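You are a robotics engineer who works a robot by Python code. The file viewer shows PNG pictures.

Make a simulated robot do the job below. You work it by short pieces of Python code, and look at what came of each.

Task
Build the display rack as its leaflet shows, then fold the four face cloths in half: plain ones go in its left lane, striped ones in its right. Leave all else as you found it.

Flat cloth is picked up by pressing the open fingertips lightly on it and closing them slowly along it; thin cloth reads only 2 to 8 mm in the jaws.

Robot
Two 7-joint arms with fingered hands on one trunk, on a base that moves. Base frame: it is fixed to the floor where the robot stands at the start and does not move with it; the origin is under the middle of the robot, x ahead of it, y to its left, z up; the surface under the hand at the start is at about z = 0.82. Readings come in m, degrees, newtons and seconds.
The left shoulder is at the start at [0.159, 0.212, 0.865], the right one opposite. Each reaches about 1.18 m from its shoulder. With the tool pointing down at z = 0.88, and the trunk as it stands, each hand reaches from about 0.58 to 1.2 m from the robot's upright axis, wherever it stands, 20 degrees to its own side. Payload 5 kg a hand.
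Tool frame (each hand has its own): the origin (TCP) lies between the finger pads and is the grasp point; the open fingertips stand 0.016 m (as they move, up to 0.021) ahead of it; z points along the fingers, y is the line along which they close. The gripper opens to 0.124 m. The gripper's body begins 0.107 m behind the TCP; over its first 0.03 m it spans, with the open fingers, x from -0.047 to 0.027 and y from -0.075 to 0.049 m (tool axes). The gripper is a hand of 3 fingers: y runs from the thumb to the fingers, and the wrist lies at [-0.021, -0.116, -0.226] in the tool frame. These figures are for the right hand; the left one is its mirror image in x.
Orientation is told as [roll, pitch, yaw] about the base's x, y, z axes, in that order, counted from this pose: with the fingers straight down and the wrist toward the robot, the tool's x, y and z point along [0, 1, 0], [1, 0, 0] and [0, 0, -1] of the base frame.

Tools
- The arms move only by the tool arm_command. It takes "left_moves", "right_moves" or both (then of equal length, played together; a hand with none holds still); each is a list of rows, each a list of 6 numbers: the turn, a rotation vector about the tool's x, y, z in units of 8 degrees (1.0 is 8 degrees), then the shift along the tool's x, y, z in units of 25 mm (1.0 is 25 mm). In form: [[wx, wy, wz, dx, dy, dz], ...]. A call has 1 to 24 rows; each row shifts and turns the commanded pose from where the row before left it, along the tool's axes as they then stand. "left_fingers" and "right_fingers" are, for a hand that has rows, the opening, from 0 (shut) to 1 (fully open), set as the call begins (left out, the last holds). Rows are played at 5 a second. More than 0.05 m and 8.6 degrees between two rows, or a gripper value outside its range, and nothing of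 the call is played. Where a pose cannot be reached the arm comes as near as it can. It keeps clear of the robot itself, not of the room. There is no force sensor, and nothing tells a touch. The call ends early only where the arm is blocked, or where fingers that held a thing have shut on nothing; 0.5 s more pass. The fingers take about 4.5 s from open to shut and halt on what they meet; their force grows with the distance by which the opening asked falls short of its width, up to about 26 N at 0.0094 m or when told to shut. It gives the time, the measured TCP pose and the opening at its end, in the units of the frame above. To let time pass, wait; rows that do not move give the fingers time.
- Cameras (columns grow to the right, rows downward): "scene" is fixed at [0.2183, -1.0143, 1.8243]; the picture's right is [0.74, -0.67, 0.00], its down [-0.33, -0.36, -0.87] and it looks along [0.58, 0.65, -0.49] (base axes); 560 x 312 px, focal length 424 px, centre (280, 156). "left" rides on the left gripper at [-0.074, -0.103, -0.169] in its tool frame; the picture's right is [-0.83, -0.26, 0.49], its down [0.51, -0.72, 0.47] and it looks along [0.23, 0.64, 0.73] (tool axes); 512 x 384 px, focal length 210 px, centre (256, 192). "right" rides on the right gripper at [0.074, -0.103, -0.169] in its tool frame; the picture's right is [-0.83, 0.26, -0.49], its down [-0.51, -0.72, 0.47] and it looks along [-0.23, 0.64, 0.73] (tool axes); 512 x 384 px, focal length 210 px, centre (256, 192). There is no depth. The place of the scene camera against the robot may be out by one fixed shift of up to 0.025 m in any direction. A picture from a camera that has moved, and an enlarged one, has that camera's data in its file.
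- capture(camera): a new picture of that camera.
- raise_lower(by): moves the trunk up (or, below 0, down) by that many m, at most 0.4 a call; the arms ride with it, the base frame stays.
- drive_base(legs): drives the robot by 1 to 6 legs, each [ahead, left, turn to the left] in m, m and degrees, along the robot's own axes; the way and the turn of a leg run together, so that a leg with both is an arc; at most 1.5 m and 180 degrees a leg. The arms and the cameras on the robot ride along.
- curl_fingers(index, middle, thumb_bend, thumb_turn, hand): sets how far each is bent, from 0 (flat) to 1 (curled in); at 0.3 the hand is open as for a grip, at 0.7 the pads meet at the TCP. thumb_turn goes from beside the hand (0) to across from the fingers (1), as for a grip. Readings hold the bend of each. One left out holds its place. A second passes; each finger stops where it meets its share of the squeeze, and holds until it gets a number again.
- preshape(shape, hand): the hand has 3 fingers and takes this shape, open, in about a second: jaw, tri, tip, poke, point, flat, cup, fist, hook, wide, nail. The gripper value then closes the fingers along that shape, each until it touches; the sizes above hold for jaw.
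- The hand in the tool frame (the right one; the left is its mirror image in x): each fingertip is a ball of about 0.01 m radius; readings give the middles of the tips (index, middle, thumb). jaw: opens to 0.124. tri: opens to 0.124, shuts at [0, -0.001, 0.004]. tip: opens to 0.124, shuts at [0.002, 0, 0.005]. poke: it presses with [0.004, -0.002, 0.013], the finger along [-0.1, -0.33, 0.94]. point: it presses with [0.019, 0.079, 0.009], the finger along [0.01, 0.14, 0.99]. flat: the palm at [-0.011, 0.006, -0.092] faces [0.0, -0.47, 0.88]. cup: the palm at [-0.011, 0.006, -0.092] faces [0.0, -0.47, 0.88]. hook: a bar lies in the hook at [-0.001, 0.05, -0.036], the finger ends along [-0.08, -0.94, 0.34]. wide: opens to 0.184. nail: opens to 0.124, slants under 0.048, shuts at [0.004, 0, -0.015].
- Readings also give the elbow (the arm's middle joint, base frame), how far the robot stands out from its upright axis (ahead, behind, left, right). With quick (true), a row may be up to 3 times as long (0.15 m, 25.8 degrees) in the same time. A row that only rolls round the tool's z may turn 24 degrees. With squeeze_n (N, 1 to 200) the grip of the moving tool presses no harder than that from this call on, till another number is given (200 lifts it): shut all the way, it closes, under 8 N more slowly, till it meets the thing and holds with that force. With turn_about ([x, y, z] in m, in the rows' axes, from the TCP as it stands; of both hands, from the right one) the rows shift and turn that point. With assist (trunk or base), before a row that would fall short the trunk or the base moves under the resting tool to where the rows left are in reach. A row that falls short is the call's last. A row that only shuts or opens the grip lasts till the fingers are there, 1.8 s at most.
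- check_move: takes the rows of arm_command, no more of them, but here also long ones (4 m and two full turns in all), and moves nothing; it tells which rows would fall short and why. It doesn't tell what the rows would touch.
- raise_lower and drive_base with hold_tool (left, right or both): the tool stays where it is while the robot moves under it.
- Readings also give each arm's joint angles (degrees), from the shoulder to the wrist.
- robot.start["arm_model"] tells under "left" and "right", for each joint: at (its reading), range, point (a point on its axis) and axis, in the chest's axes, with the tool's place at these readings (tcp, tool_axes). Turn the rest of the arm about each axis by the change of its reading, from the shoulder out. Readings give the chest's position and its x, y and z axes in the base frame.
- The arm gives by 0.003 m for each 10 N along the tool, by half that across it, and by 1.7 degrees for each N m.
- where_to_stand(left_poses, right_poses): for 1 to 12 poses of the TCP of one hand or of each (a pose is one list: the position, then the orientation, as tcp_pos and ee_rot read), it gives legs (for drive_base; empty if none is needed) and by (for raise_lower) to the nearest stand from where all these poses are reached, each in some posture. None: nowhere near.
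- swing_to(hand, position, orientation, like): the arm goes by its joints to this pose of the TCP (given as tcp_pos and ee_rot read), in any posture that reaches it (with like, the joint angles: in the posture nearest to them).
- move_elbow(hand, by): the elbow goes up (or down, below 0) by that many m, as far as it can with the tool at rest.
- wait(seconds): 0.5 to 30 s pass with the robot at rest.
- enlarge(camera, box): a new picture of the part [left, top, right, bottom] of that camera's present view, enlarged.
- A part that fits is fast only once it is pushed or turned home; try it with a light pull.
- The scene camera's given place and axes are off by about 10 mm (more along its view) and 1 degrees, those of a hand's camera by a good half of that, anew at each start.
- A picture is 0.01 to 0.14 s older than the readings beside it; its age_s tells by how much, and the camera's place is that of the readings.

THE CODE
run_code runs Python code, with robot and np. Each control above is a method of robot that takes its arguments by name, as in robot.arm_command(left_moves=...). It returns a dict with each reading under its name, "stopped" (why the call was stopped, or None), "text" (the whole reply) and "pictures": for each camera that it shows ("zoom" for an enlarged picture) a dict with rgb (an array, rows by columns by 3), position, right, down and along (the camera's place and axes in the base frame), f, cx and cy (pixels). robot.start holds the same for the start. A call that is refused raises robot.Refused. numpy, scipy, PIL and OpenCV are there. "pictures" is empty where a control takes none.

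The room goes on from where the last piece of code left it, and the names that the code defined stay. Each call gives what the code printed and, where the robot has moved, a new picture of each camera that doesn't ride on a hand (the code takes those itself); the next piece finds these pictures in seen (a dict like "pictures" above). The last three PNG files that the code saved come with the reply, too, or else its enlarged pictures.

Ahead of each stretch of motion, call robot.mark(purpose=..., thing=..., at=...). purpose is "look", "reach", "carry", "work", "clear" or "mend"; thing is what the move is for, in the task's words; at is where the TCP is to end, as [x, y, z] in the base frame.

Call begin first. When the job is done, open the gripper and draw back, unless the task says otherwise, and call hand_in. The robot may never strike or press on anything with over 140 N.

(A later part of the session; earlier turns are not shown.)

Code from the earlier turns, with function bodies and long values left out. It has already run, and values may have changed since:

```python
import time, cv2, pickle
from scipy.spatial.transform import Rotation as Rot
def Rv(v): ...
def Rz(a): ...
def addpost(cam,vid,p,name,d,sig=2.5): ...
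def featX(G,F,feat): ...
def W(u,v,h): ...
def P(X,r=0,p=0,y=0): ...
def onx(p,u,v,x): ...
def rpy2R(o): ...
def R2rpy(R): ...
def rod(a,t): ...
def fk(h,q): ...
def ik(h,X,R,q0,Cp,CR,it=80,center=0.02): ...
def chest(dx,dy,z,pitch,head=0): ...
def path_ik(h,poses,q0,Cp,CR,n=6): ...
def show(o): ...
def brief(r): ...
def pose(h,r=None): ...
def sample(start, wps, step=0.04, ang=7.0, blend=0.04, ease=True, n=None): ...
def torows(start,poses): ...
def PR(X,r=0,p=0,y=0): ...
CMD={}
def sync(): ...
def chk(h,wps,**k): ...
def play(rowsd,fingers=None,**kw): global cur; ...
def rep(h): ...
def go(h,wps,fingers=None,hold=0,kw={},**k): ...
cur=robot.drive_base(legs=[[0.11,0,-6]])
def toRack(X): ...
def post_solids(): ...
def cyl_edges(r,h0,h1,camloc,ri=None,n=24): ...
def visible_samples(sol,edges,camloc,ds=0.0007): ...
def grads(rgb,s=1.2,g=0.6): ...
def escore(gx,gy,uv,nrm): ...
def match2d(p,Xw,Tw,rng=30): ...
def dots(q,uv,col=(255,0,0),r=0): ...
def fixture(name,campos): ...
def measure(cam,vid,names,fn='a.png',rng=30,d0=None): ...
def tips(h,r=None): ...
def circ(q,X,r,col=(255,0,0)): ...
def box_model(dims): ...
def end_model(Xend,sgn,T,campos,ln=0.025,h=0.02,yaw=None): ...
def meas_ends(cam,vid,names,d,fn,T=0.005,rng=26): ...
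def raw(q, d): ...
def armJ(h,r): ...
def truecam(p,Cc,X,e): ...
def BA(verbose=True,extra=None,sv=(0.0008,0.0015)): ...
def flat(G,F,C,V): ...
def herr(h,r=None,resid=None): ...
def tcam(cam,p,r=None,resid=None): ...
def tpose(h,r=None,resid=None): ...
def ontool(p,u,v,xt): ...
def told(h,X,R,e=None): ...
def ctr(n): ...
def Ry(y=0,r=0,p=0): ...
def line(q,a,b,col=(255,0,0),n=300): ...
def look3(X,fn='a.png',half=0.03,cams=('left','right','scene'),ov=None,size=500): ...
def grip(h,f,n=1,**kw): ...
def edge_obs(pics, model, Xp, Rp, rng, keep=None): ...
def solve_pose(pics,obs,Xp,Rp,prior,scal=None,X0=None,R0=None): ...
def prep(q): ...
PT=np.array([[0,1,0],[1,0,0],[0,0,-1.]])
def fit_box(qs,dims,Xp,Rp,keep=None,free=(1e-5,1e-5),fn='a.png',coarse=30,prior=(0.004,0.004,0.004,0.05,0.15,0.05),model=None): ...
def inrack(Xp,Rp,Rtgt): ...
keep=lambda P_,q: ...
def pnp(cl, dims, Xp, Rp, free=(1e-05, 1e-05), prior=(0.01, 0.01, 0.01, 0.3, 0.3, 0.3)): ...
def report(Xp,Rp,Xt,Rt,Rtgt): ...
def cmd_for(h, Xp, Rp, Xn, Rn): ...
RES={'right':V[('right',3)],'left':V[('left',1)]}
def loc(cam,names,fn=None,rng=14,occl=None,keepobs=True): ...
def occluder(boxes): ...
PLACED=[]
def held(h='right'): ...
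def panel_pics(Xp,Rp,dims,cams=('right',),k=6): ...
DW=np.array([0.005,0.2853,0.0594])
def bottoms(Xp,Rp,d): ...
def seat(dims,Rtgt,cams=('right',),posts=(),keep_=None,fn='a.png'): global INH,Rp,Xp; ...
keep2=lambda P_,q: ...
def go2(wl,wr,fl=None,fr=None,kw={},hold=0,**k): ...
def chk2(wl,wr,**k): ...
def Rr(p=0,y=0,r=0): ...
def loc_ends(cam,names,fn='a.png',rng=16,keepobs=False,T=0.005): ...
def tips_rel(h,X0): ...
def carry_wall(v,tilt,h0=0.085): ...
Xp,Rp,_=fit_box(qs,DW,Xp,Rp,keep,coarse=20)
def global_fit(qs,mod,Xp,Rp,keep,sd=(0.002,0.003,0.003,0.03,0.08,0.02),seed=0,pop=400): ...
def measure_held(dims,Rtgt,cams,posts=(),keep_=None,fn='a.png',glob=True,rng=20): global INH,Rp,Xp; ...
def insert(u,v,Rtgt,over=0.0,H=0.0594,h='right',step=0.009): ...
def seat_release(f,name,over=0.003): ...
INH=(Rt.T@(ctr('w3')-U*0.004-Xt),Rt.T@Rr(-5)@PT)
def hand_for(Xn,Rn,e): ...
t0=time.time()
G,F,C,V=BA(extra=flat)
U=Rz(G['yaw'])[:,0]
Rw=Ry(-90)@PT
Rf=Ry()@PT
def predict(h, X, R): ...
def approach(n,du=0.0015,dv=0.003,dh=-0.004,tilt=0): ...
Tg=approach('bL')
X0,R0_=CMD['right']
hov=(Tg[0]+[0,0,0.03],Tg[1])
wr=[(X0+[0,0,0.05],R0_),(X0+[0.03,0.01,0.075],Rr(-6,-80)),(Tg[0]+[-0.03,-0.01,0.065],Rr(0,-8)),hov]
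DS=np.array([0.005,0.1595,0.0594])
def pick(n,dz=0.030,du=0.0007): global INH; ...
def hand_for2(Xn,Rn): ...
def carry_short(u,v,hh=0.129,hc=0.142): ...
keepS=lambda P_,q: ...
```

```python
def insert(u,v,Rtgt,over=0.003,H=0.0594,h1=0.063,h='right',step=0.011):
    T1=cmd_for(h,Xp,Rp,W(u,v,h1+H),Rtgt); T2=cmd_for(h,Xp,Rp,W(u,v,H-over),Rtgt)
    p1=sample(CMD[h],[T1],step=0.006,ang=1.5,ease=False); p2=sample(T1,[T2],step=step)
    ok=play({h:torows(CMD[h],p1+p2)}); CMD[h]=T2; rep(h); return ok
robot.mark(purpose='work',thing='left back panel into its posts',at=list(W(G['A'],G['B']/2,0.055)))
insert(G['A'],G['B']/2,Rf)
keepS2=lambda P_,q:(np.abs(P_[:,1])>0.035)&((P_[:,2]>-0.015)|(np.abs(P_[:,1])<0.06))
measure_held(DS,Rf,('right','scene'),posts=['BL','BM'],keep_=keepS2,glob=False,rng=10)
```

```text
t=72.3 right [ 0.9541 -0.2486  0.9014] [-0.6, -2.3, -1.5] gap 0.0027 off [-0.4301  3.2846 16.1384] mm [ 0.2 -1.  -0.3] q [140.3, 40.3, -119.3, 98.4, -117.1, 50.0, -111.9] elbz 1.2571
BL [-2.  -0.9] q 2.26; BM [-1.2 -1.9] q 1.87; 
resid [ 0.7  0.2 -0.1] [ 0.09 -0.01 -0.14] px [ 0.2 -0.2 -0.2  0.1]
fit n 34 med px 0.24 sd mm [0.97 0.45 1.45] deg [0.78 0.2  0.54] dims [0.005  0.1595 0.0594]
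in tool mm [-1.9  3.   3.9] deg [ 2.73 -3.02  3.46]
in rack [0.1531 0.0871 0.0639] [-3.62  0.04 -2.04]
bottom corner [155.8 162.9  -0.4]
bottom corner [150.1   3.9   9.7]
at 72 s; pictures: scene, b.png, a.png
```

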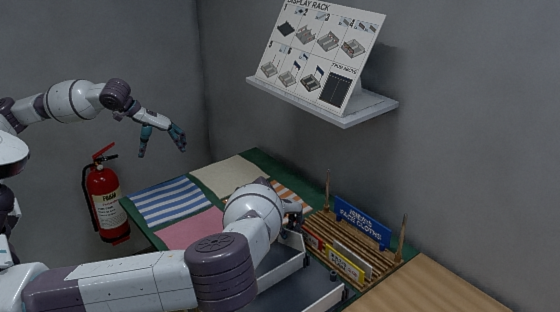

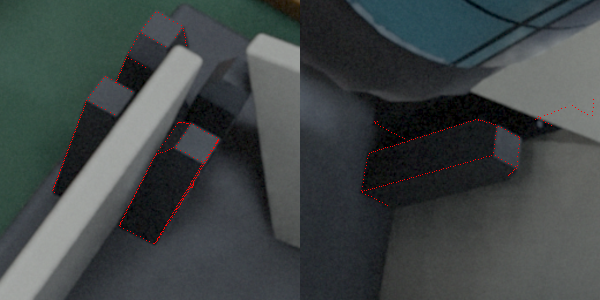

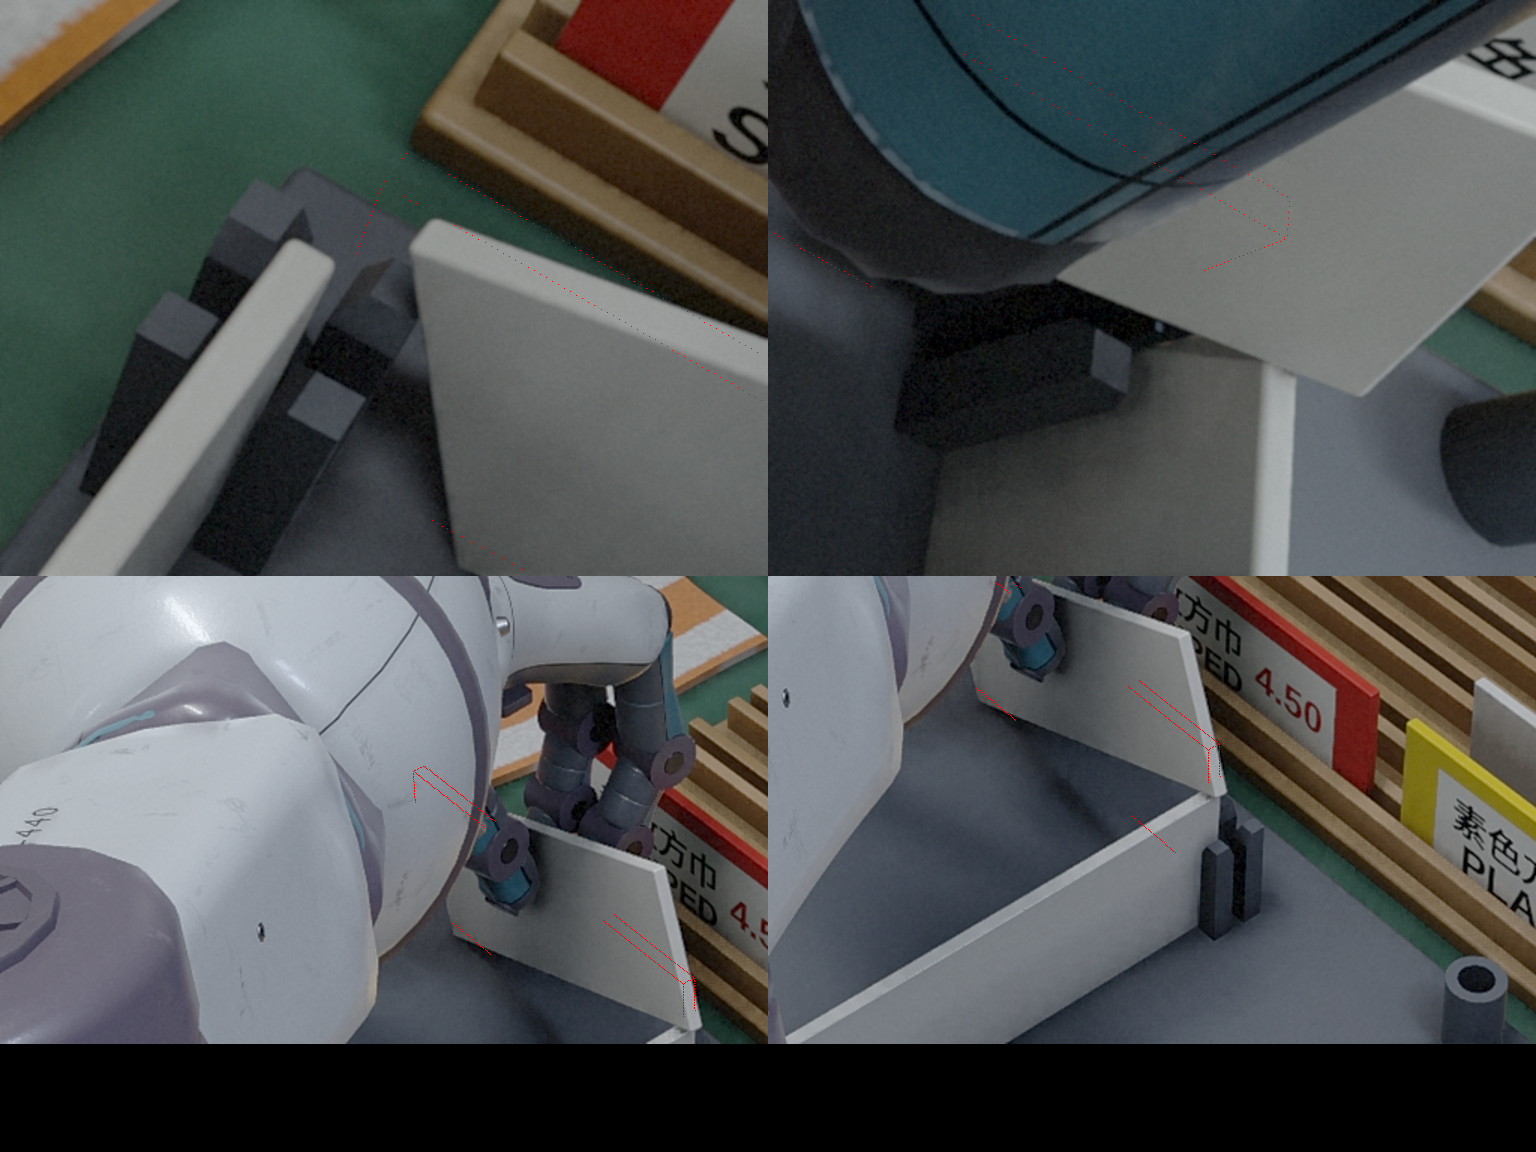

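```python
robot.mark(purpose='mend',thing='left back panel',at=list(W(G['A'],G['B']/2,0.11)))
X0,R0_=CMD['right']; go('right',[(X0+[0,0,0.028],R0_)],step=0.01); print(cur['right_fingertips'])
Xt,Rt=tpose('right',resid=RES['right']); Rp=Rz(G['yaw'])@Rot.from_euler('x',-22,degrees=True).as_matrix()@Rz(-G['yaw'])@Rf
Xp=W(G['A'],-0.012,0.072)-Rp@[0,-0.08,-0.0594]; INH=(Rt.T@(Xp-Xt),Rt.T@Rp); print(INH[0])
keepS=lambda P_,q:np.abs(P_[:,1])>0.035
measure_held(DS,Rf,('right','scene','left'),posts=['BL','BM'],keep_=keepS,rng=10)
```

```text
t=73.5 right [ 0.954  -0.2506  0.9133] [-0.7, -1.6, -1.6] gap 0.0022 off [-0.5301  1.2846  0.0384] mm [ 0.1 -0.3 -0.4] q [141.3, 40.7, -118.7, 98.7, -115.2, 51.1, -113.5] elbz 1.2632
[[0.0072, 0.0086, 0.0037], [-0.0149, 0.0065, 0.004], [0.0009, -0.0114, 0.0031]]
[-0.0027 -0.0021 -0.0176]
BL [ 1.1 -1.9] q 1.98; BM [-0.1 -1.5] q 1.39; 
resid [0.3 0.2 0.1] [ 0.01 -0.01 -0.01] px [-0. -0.]
global [np.float64(0.598), np.float64(0.597), np.float64(0.596), np.float64(0.596)]
fit n 73 med px 0.25 sd mm [0.07 0.08 0.09] deg [0.07 0.05 0.04] dims [0.005  0.1595 0.0594]
in tool mm [ -1.   -1.8 -18.3] deg [  3.53 -22.42   4.88]
in rack [0.1471 0.0861 0.098 ] [-23.21   1.29  -3.78]
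bottom corner [149.8 135.9  12. ]
bottom corner [140.2 -10.4  74.9]
at 73 s; pictures: scene, b.png, a.png
```

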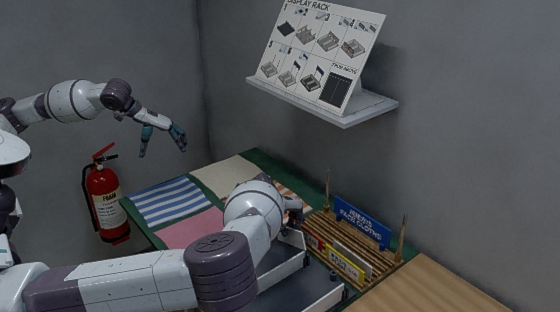

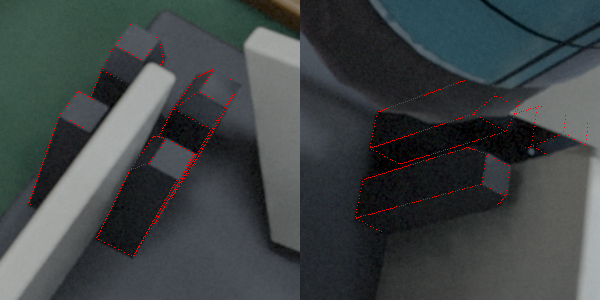

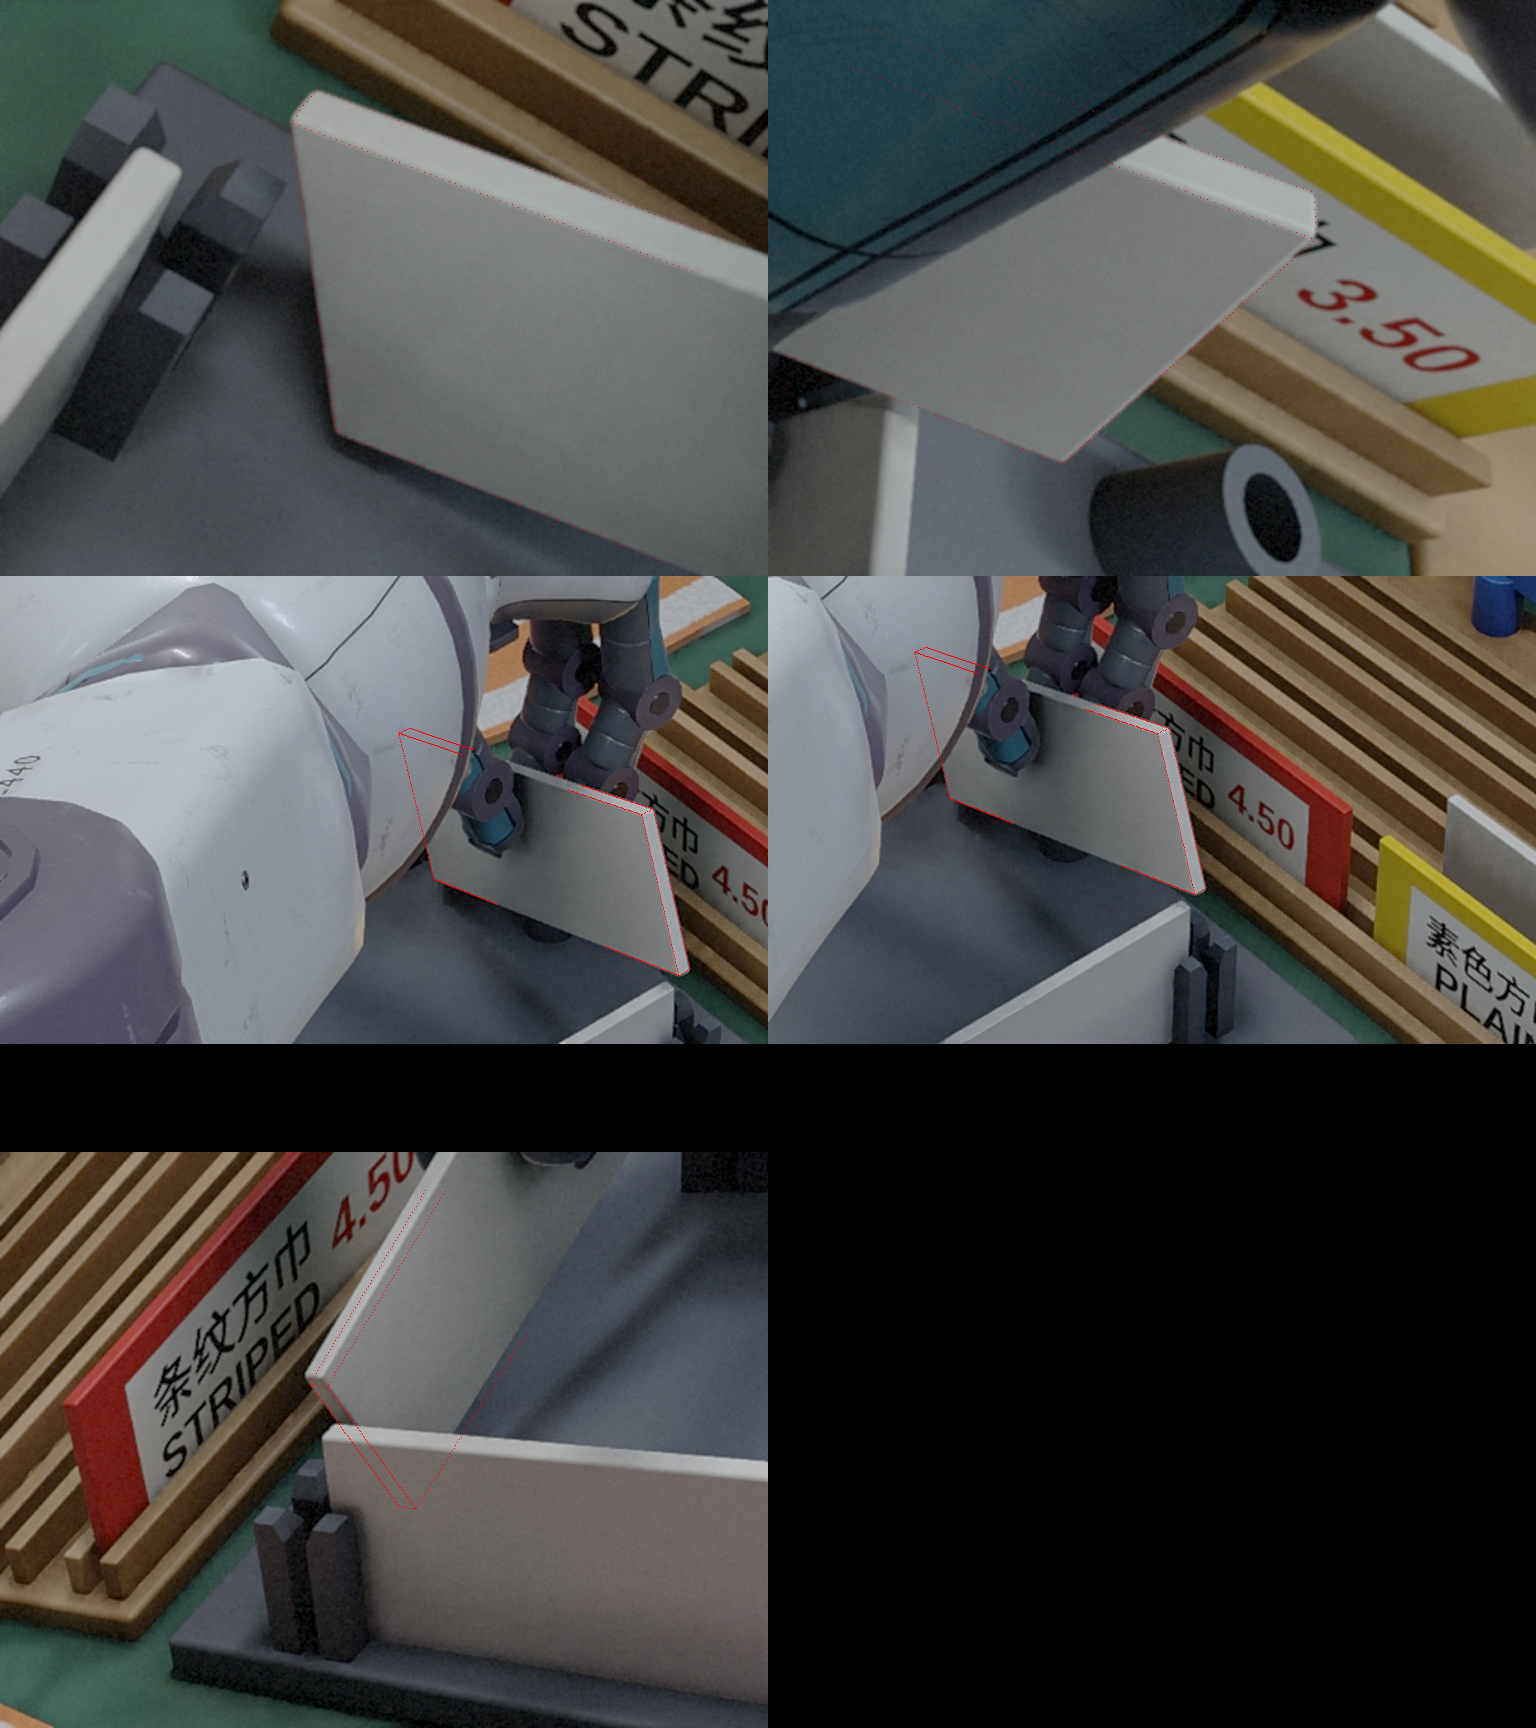

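```python
def lower_plan(u,v,du,Rtgt=None,H=0.0594,hs=0.0445):
    Rtgt=Rf if Rtgt is None else Rtgt
    return [cmd_for('right',Xp,Rp,W(u+du,v,H+0.066),Rtgt),cmd_for('right',Xp,Rp,W(u+du,v,H+0.054),Rtgt),cmd_for('right',Xp,Rp,W(u+du*0.15,v,H+hs),Rtgt)]
Rm=Rv(Rot.from_matrix(Rf@Rp.T).as_rotvec()*0.6)@Rp
Tm=cmd_for('right',Xp,Rp,W(G['A']+0.002,-0.007,0.074)-Rm@[0,-0.08,-0.0594],Rm)
wp=[Tm]+lower_plan(G['A'],G['B']/2,0.005)
chk('right',wp+[(wp[-1][0]-[0,0,0.048],wp[-1][1])],step=0.01,ang=4,blend=0.003)
```

```text
15 rows; every row is in reach
right fingertips at the last pose, as now bent (base frame): [[0.964, -0.236, 0.873], [0.963, -0.256, 0.864], [0.944, -0.241, 0.87]]
at 73 s; pictures: scene
```

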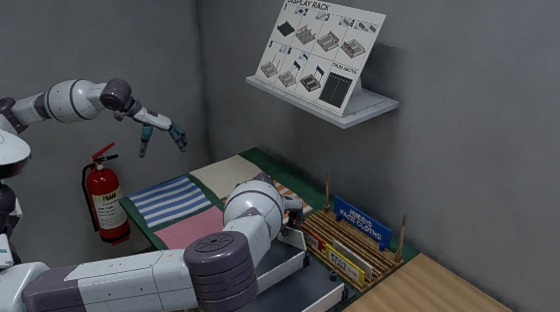

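```python
wp[-1]=cmd_for('right',Xp,Rp,W(G['A']+0.002,G['B']/2,0.0594+0.046),Rf)
go('right',wp,step=0.009,ang=3.5,blend=0.003)
measure_held(DS,Rf,('right','scene'),posts=['BL','BM','SR','BR'],keep_=keepS,rng=16)
```

```text
t=76.2 right [ 0.9567 -0.2438  0.9228] [22.4, -4.2, 1.3] gap 0.0022 off [-0.5164  1.5806  0.8487] mm [ 0.1 -0.2 -0.2] q [135.8, 49.1, -113.2, 97.0, -101.1, 31.8, -123.5] elbz 1.217
BL [2.5 6.2] q 1.55; BM [6.2 2.9] q 2.26; SR [4.2 4.7] q 2.57; BR [3.3 2.2] q 1.82; 
resid [0.9 1.3 0.4] [-0.02 -0.11 -0.15] px [ 0.3 -0.7 -1.2  3.8  0.6 -0.7 -0.1 -0.1]
global [np.float64(0.573), np.float64(0.573), np.float64(0.573), np.float64(0.573)]
fit n 57 med px 0.22 sd mm [0.06 0.09 0.08] deg [0.08 0.05 0.05] dims [0.005  0.1595 0.0594]
in tool mm [ -1.2  -1.6 -18.1] deg [  3.65 -22.12   4.62]
in rack [0.1498 0.0871 0.1054] [ 0.2  -0.1   0.53]
bottom corner [149.1 167.   46.2]
bottom corner [150.6   7.5  45.7]
at 76 s; pictures: scene, b.png, a.png
```

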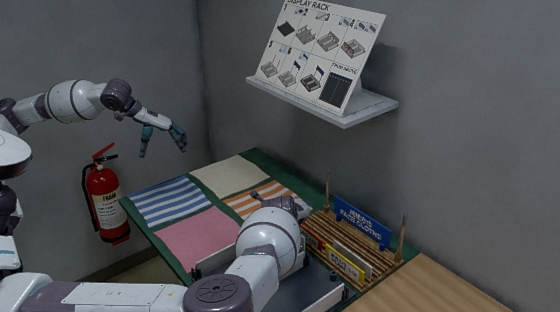

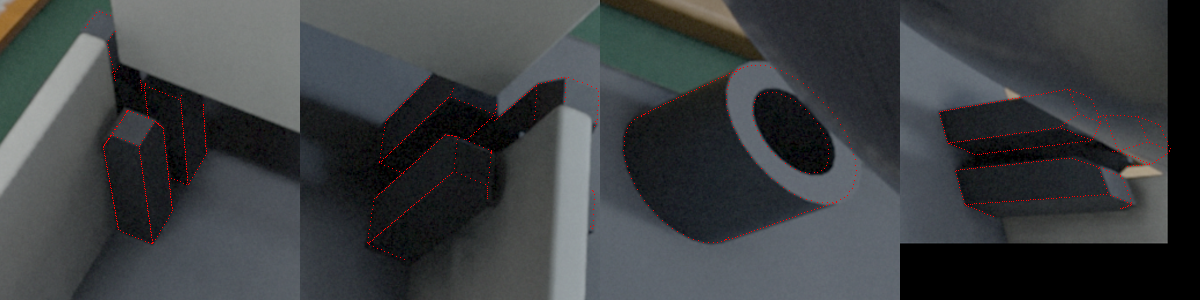

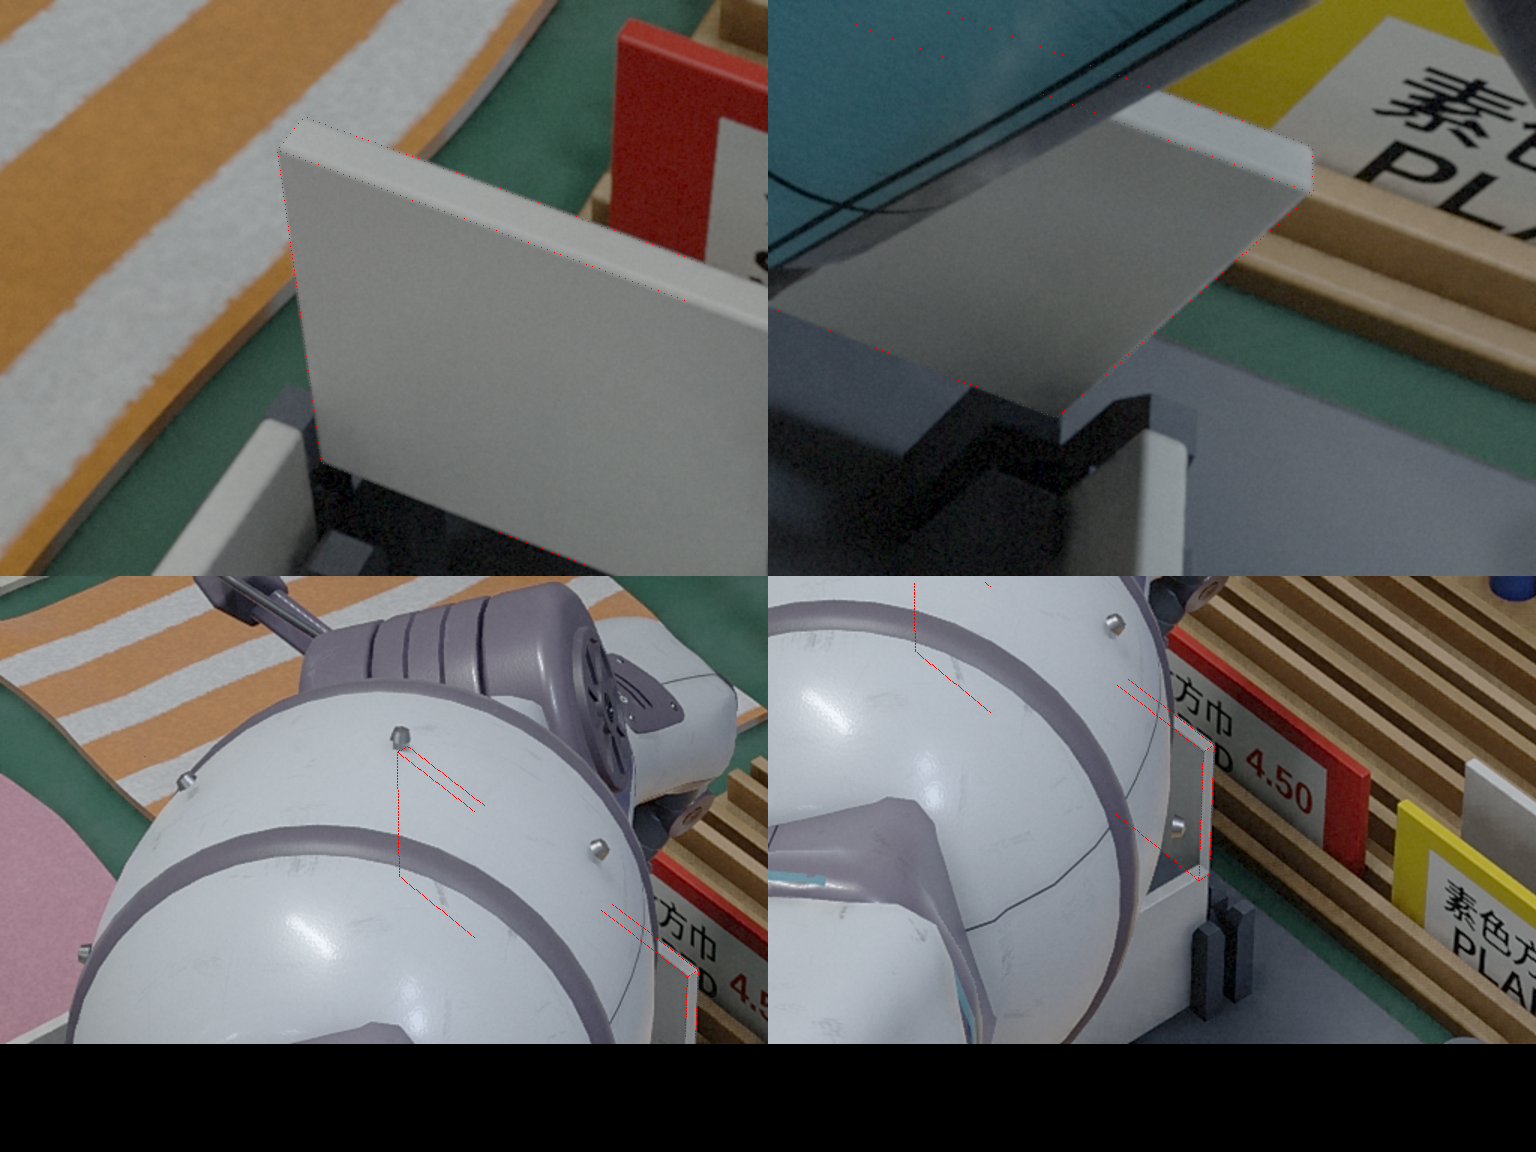

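```python
measure('scene',0,['BM','BR','SR'],None,rng=10)
def enter(u,v,Rtgt=None,H=0.0594,h0=0.0435,h1=0.028):
    Rtgt=Rf if Rtgt is None else Rtgt
    T1=cmd_for('right',Xp,Rp,W(u,v,H+h0),Rtgt); T2=cmd_for('right',Xp,Rp,W(u,v,H+h1),Rtgt)
    ps=sample(CMD['right'],[T1],n=2,ease=False)+sample(T1,[T2],n=3)
    play({'right':torows(CMD['right'],ps)}); CMD['right']=T2; rep('right')
robot.mark(purpose='work',thing='left back panel into its posts',at=list(W(G['A'],G['B']/2,0.042)))
enter(G['A']+0.0003,G['B']/2)
measure_held(DS,Rf,('right',),posts=['BL','BM','SR'],keep_=keepS2,rng=10,glob=False)
```

```text
scene BM shift px [-0.  -0.6] mm [-0.  -0.3] q 1.35
scene BR shift px [ 0.2 -0.5] mm [ 0.1 -0.2] q 1.62
scene SR shift px [-0.   0.1] mm [-0.   0.1] q 1.89
t=77.5 right [ 0.9544 -0.246   0.9045] [22.0, -3.9, 0.9] gap 0.0025 off [-0.344   2.3016  0.5295] mm [-0.1 -0.  -0.1] q [134.5, 49.2, -113.4, 97.2, -103.4, 31.4, -121.9] elbz 1.2089
BL [-2.1 -1.4] q 1.67; BM [-2.5 -3.8] q 1.61; SR [-3.5 -1.9] q 1.86; 
resid [0.7 0.7 0.4] [-0.02 -0.08 -0.14] px [ 0.3 -0.6 -0.8  2.1  0.4 -0.7]
fit n 24 med px 0.2 sd mm [0.13 0.26 0.18] deg [0.32 0.08 0.23] dims [0.005  0.1595 0.0594]
in tool mm [ -0.5  -1.6 -18.3] deg [  3.96 -23.69   4.74]
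in rack [0.1474 0.0849 0.0875] [-1.79  0.46 -0.01]
bottom corner [146.9 162.7  25.6]
bottom corner [146.9   3.3  30.6]
at 78 s; pictures: scene, b.png, a.png
```

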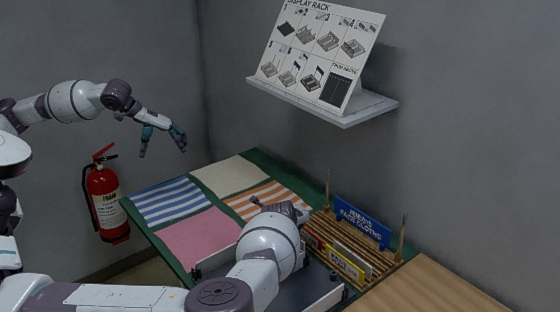

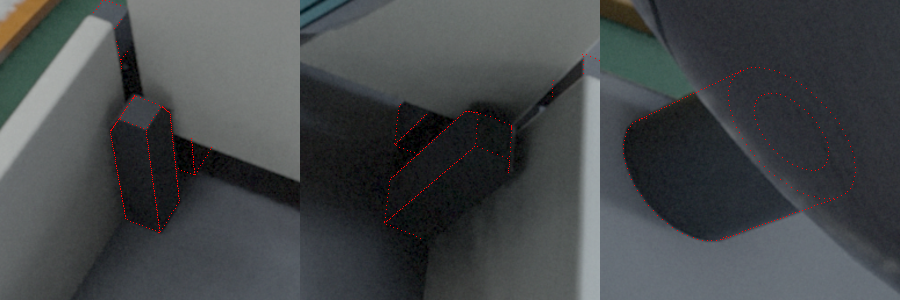

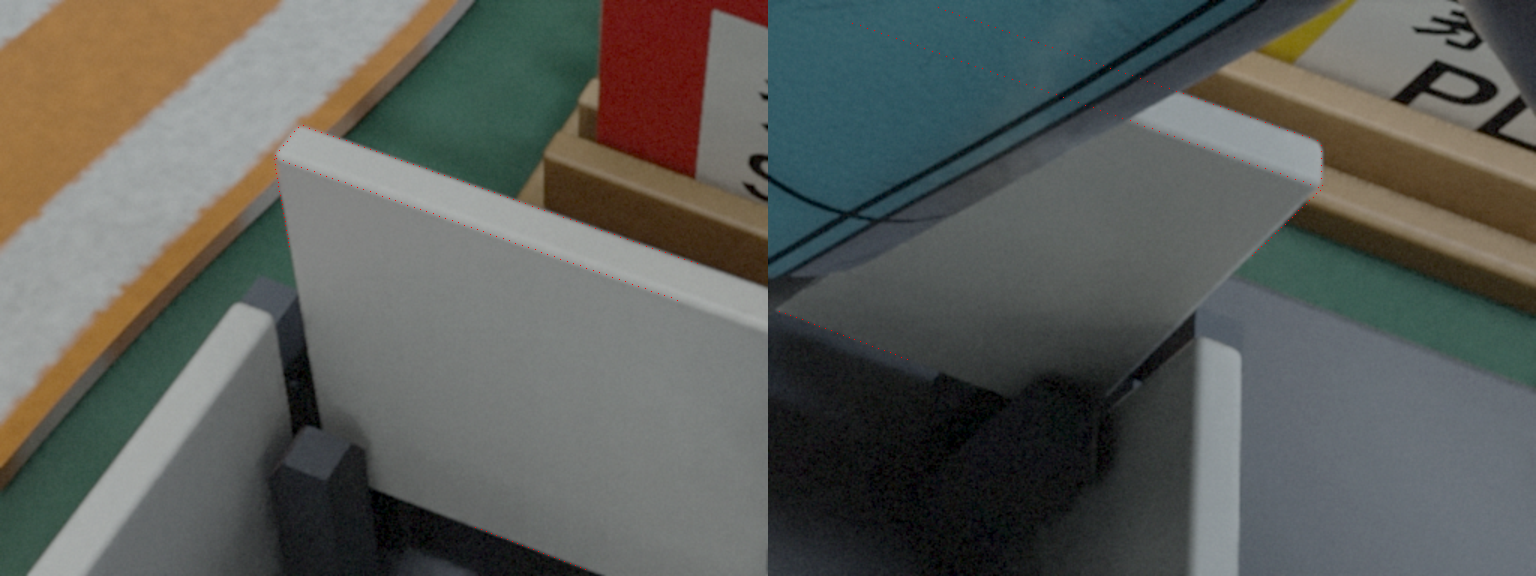

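```python
def home(u,v,Rtgt=None,H=0.0594,over=0.003,hnow=0.028):
    Rtgt=Rf if Rtgt is None else Rtgt
    T1=cmd_for('right',Xp,Rp,W(u,v,H+hnow-0.004),Rtgt); T2=cmd_for('right',Xp,Rp,W(u,v,H-over),Rtgt)
    ps=[T1]+sample(T1,[T2],step=0.009)
    play({'right':torows(CMD['right'],ps)}); CMD['right']=T2; rep('right')
home(G['A'],G['B']/2+0.0005)
measure_held(DS,Rf,('right',),posts=['BL','BM','SR'],keep_=keepS2,rng=10,glob=False)
```

```text
t=78.9 right [ 0.9538 -0.2462  0.8768] [24.0, -4.9, 0.9] gap 0.0025 off [-0.8905  1.7719  3.7768] mm [ 0.1 -0.4  0. ] q [131.5, 49.5, -113.7, 96.6, -106.2, 27.2, -120.1] elbz 1.1931
BL [-1.   1.2] q 1.61; BM [ 5.4 -6.4] q 1.26; SR [  3.2 -11.3] q 1.05; 
resid [0.9 0.4 0.8] [ 0.03 -0.   -0.03] px [-0.  -0.2]
fit n 23 med px 0.23 sd mm [0.18 0.29 0.25] deg [0.35 0.09 0.25] dims [0.005  0.1595 0.0594]
in tool mm [  0.   -1.5 -18.6] deg [  4.22 -24.16   5.15]
in rack [0.1469 0.0842 0.0604] [-0.15  0.   -0.08]
bottom corner [147.1 163.8   0.8]
bottom corner [146.8   4.3   1.2]
at 79 s; pictures: scene, b.png, a.png
```

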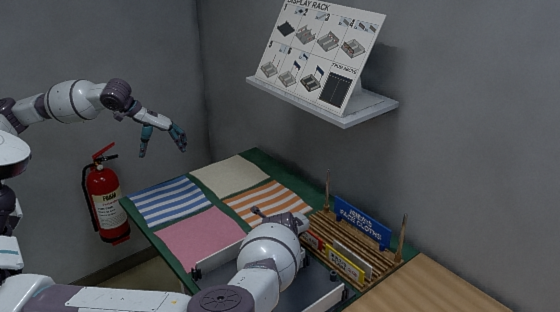

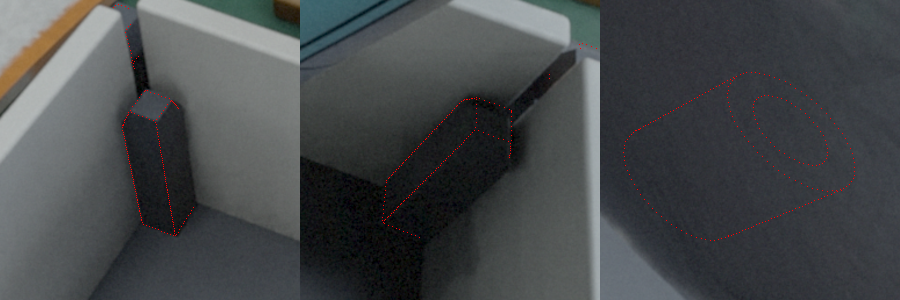

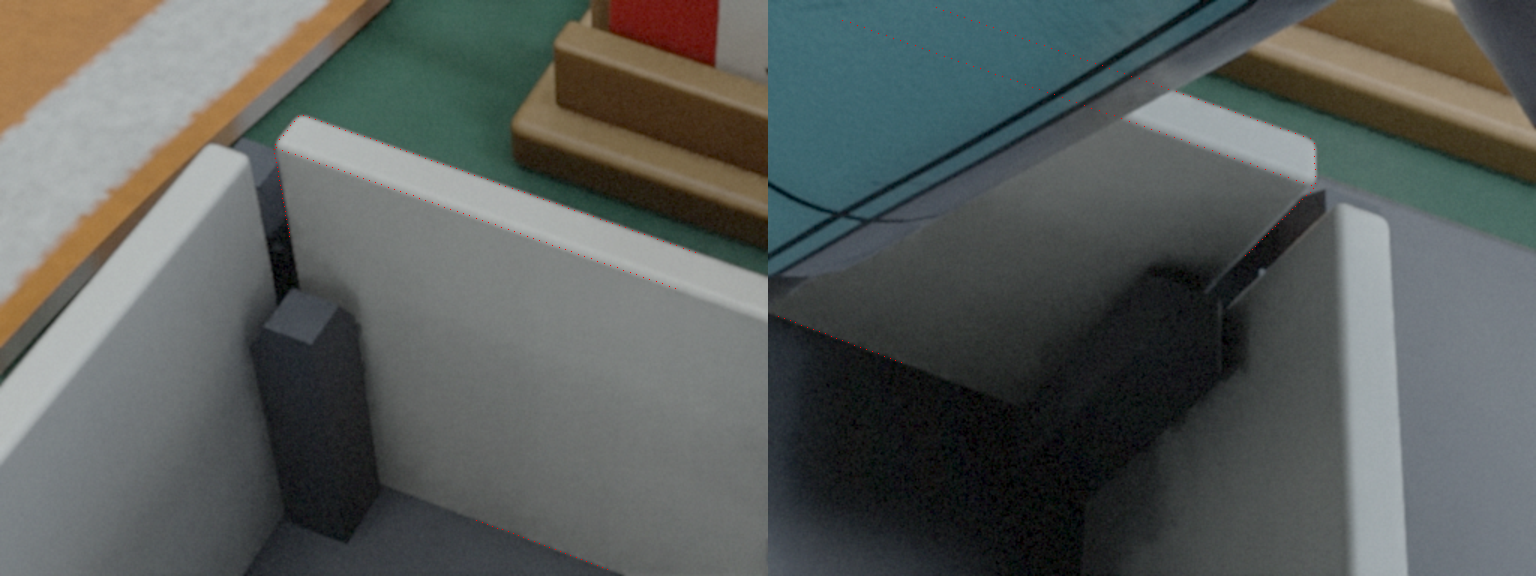

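```python
def release(name,f=0.10,up=0.0035):
    X0,R0_=CMD['right']; robot.mark(purpose='clear',thing=name,at=list(X0+[0,0,0.05]))
    play({'right':torows(CMD['right'],[(X0+[0,0,up],R0_)])+[[0]*6]},{'right':f}); CMD['right']=(X0+[0,0,up],R0_); rep('right')
release('left back panel'); PLACED.append((W(G['A'],G['B']/2,0.06),Rf,DS))
def goto_pick(n,name,via_h=0.095,**k):
    Tg=approach(n,**k); X0,R0_=CMD['right']; hov=(Tg[0]+[0,0,0.03],Tg[1]); zt=G['z']+via_h
    a=X0.copy(); a[2]=zt; b=hov[0].copy(); b[2]=zt; d=b-a; d/=np.linalg.norm(d)
    robot.mark(purpose='reach',thing=name,at=list(Tg[0]))
    go('right',[(a+d*0.003,R0_),(b-d*0.01,hov[1]),hov],step=0.032,blend=0.02)
    RES['right']=np.zeros(6)
goto_pick('bR','right back panel')
loc_ends('right',['bR+','bR-','red+','red-','yel+','yel-','sign+'])
print(cur['right_fingertips']); print(tips_rel('right',ctr('bR')))
```

```text
t=79.7 right [ 0.9539 -0.2463  0.877 ] [24.0, -4.7, 0.8] gap 0.0065 off [-0.7905  1.6719  0.4768] mm [ 0.1 -0.2 -0.1] q [131.6, 49.5, -113.7, 96.7, -106.1, 27.5, -120.1] elbz 1.1931
t=82.5 right [ 1.0542 -0.4356  0.9157] [0.1, 0.0, -3.2] gap 0.0135 off [-0.857   1.4739  1.265 ] mm [-0.1 -0.2 -0.1] q [136.9, 41.8, -117.5, 70.7, -92.6, 43.6, -148.3] elbz 1.2301
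bR+ [-3.2  1.7] 2.91; bR- [ 12.7 -13.8] 1.8; red- [ 13.8 -16.3] 2.09; yel+ [-2.   1.9] 2.56; yel- [-2.1  2.1] 3.57; sign+ [1.9 4. ] 2.18; 
resid [ 0.2 -0.   0.5] [ 0.04 -0.02  0.1 ] px [  2.4  -0.1 -14.5  17.5   1.   -0.7  -0.2   0.4  -0.7   0. ]
[[0.0081, 0.016, 0.0047], [-0.0162, 0.0154, 0.0046], [-0.0001, -0.0172, 0.0026]]
[[ 17.7  11.8  22.4]
 [ 17.1 -12.5  22.5]
 [-15.5   3.6  24.4]]
at 82 s; pictures: scene, a.png
```

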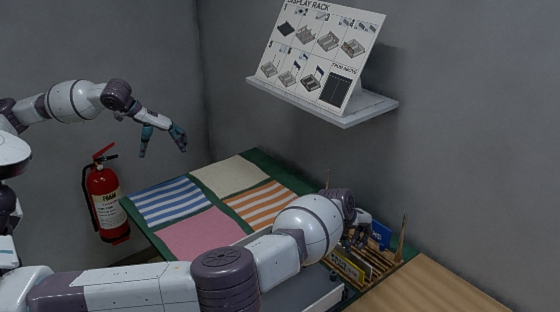

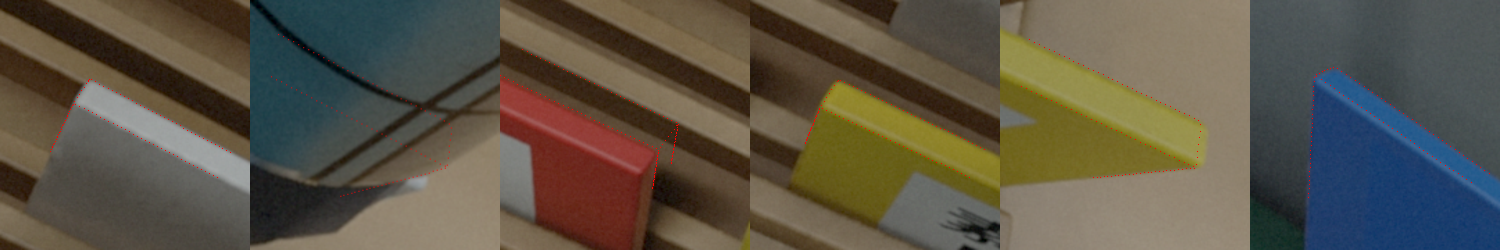

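```python
pick('bR',dz=0.031,du=0.0)
robot.mark(purpose='carry',thing='right back panel',at=list(W(G['A'],-G['B']/2,0.056)))
go('right',carry_short(G['A']+0.004,-G['B']/2),step=0.026,blend=0.018)
RES['right']=np.array([0.0005,0.0005,0,0,0,0])
measure_held(DS,Rf,('right','scene'),posts=['BM','BR','SL'],keep_=keepS,rng=14)
```

```text
t=83.7 right [ 1.0537 -0.436   0.8849] [0.1, 0.0, -3.2] gap 0.0135 off [-1.357   1.0739  1.465 ] mm [-0.1 -0.2 -0.1] q [134.8, 41.7, -117.7, 70.6, -94.3, 41.7, -147.1] elbz 1.216
[[ 17.3  11.4  -8.4]
 [ 16.7 -12.9  -8.3]
 [-15.9   3.2  -6.4]]
t=85.2 right [ 1.0539 -0.4362  0.8846] [0.0, 0.0, -3.2] gap 0.0018 off [-1.157   0.8739  1.165 ] mm [-0.2 -0.2 -0.1] q [134.8, 41.7, -117.7, 70.6, -94.3, 41.6, -147.2] elbz 1.216
[[0.0065, 0.0096, 0.0045], [-0.0151, 0.009, 0.0049], [0.0004, -0.0103, 0.0036]]
t=87.7 right [ 0.9467 -0.4177  0.9595] [0.1, 0.0, -3.2] gap 0.0015 off [-1.8341  1.5083  0.9339] mm [ 0.1 -0.1 -0.2] q [146.2, 52.9, -119.9, 93.3, -101.8, 49.2, -135.7] elbz 1.263
BM [0.7 2.5] q 2.08; BR [2.2 1.5] q 2.07; SL [2.1 4.6] q 2.03; 
resid [0.7 0.5 0.1] [ 0.27 -0.05  0.01] px [ 0.4  0.1 -0.2 -0.1 -0.2 -0.2]
global [np.float64(0.71), np.float64(0.71), np.float64(0.71), np.float64(0.71)]
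fit n 61 med px 0.2 sd mm [0.1  0.06 0.15] deg [0.09 0.05 0.06] dims [0.005  0.1595 0.0594]
in tool mm [-2.7 -1.5 -5.2] deg [1.94 0.72 1.59]
in rack [ 0.1498 -0.0829  0.1311] [ 0.88  1.66 -1.64]
bottom corner [150.4  -2.2  72.9]
bottom corner [ 145.8 -161.6   70.5]
at 88 s; pictures: scene, b.png, a.png
```

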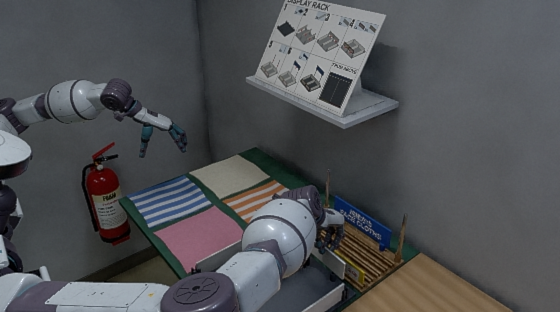

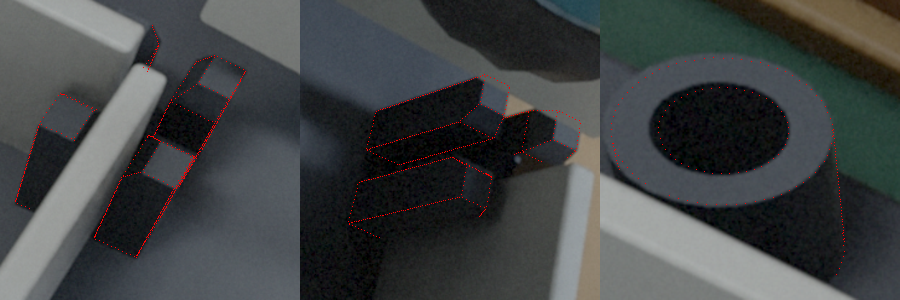

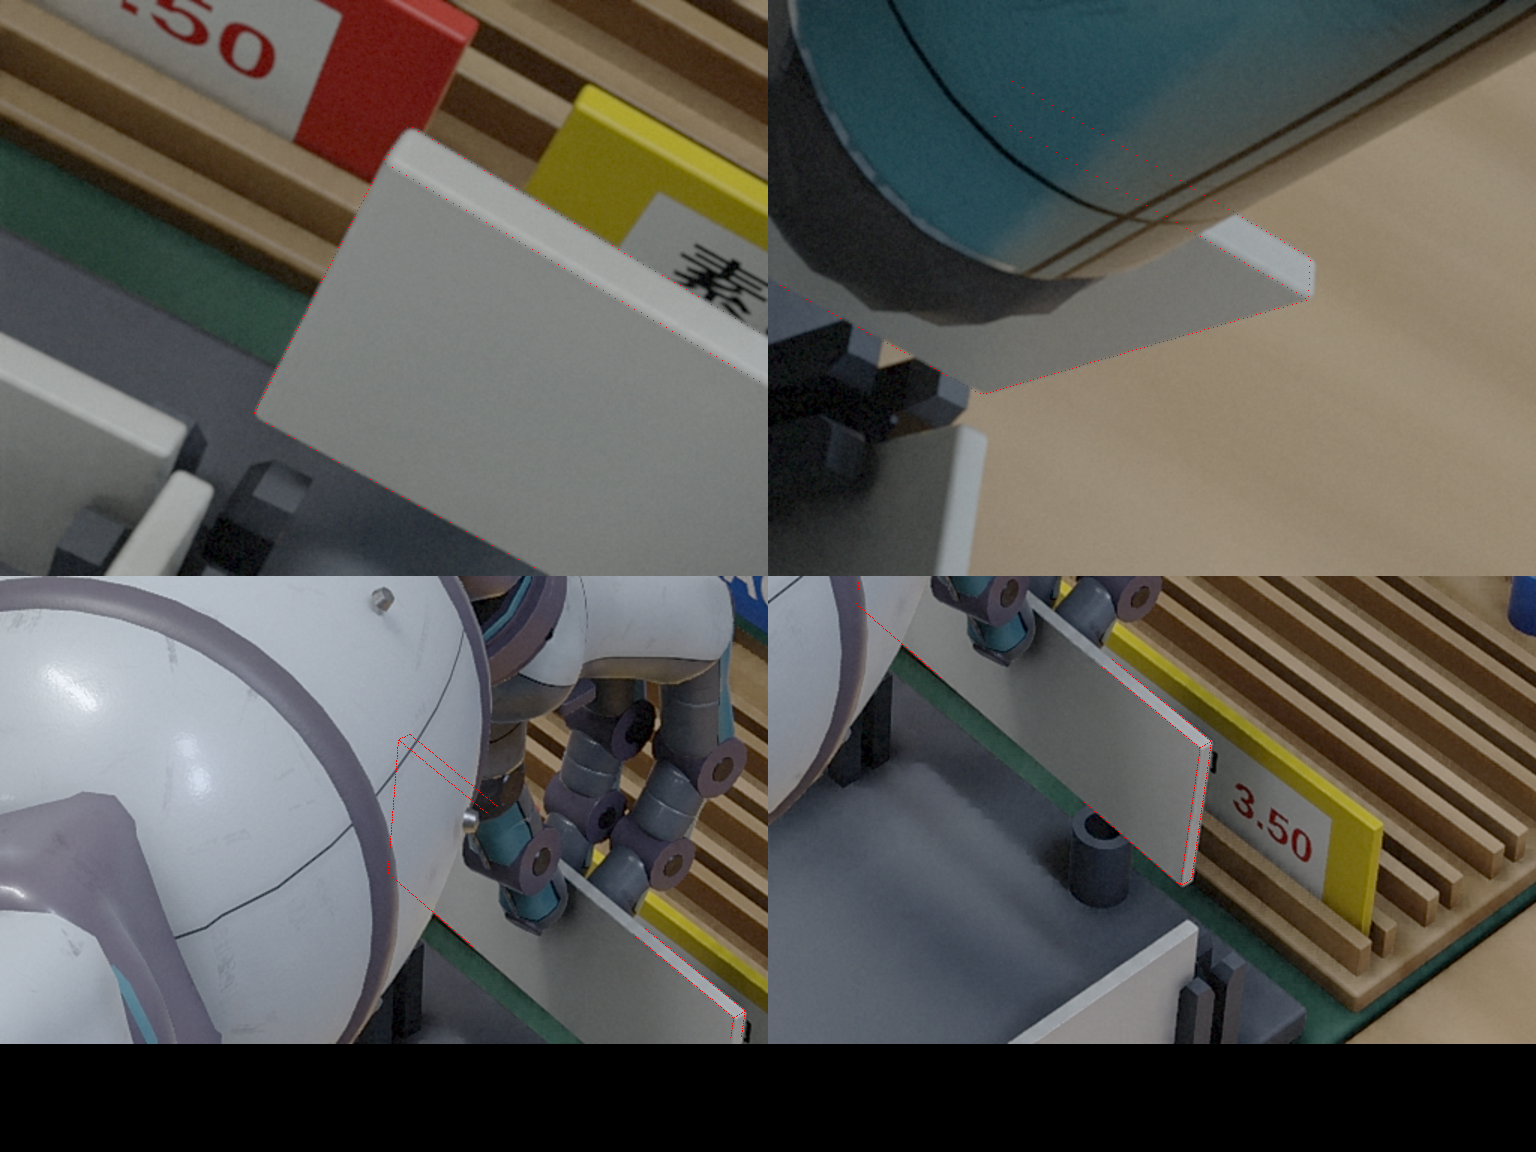

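```python
def lower(u,v,du,H=0.0594):
    ps=[cmd_for('right',Xp,Rp,W(u+a,v,H+h),Rf) for a,h in((du,0.067),(du,0.060),(du,0.054),(du*0.6,0.049),(du*0.2,0.0445))]
    play({'right':torows(CMD['right'],ps)}); CMD['right']=ps[-1]; rep('right')
robot.mark(purpose='work',thing='right back panel into its posts',at=list(W(G['A'],-G['B']/2,0.055)))
lower(G['A'],-G['B']/2,0.004)
measure_held(DS,Rf,('right','scene'),posts=['BM','BR','SL'],keep_=keepS,rng=10,glob=False)
```

```text
t=89.2 right [ 0.9458 -0.4186  0.9322] [-0.7, -1.6, -1.4] gap 0.0015 off [-1.0563  1.8239  0.7546] mm [ 0.2 -0.  -0. ] q [144.0, 53.7, -120.2, 94.5, -106.0, 46.1, -134.6] elbz 1.2499
BM [-0.4 -4.6] q 1.93; BR [ 1.8 -3.9] q 1.66; SL [ 0.3 -5.4] q 1.82; 
resid [ 0.2  0.  -0.7] [0.32 0.   0.02] px [ 1.  -0.2 -0.5  0.2 -0.4  0.1]
fit n 58 med px 0.4 sd mm [0.14 0.07 0.23] deg [0.1  0.07 0.07] dims [0.005  0.1595 0.0594]
in tool mm [-2.8 -1.6 -5.8] deg [1.78 0.81 1.53]
in rack [ 0.1485 -0.0843  0.1035] [ 0.25 -0.06  0.23]
bottom corner [148.2  -4.2  44.4]
bottom corner [ 148.8 -163.7   43.7]
at 89 s; pictures: scene, b.png, a.png
```

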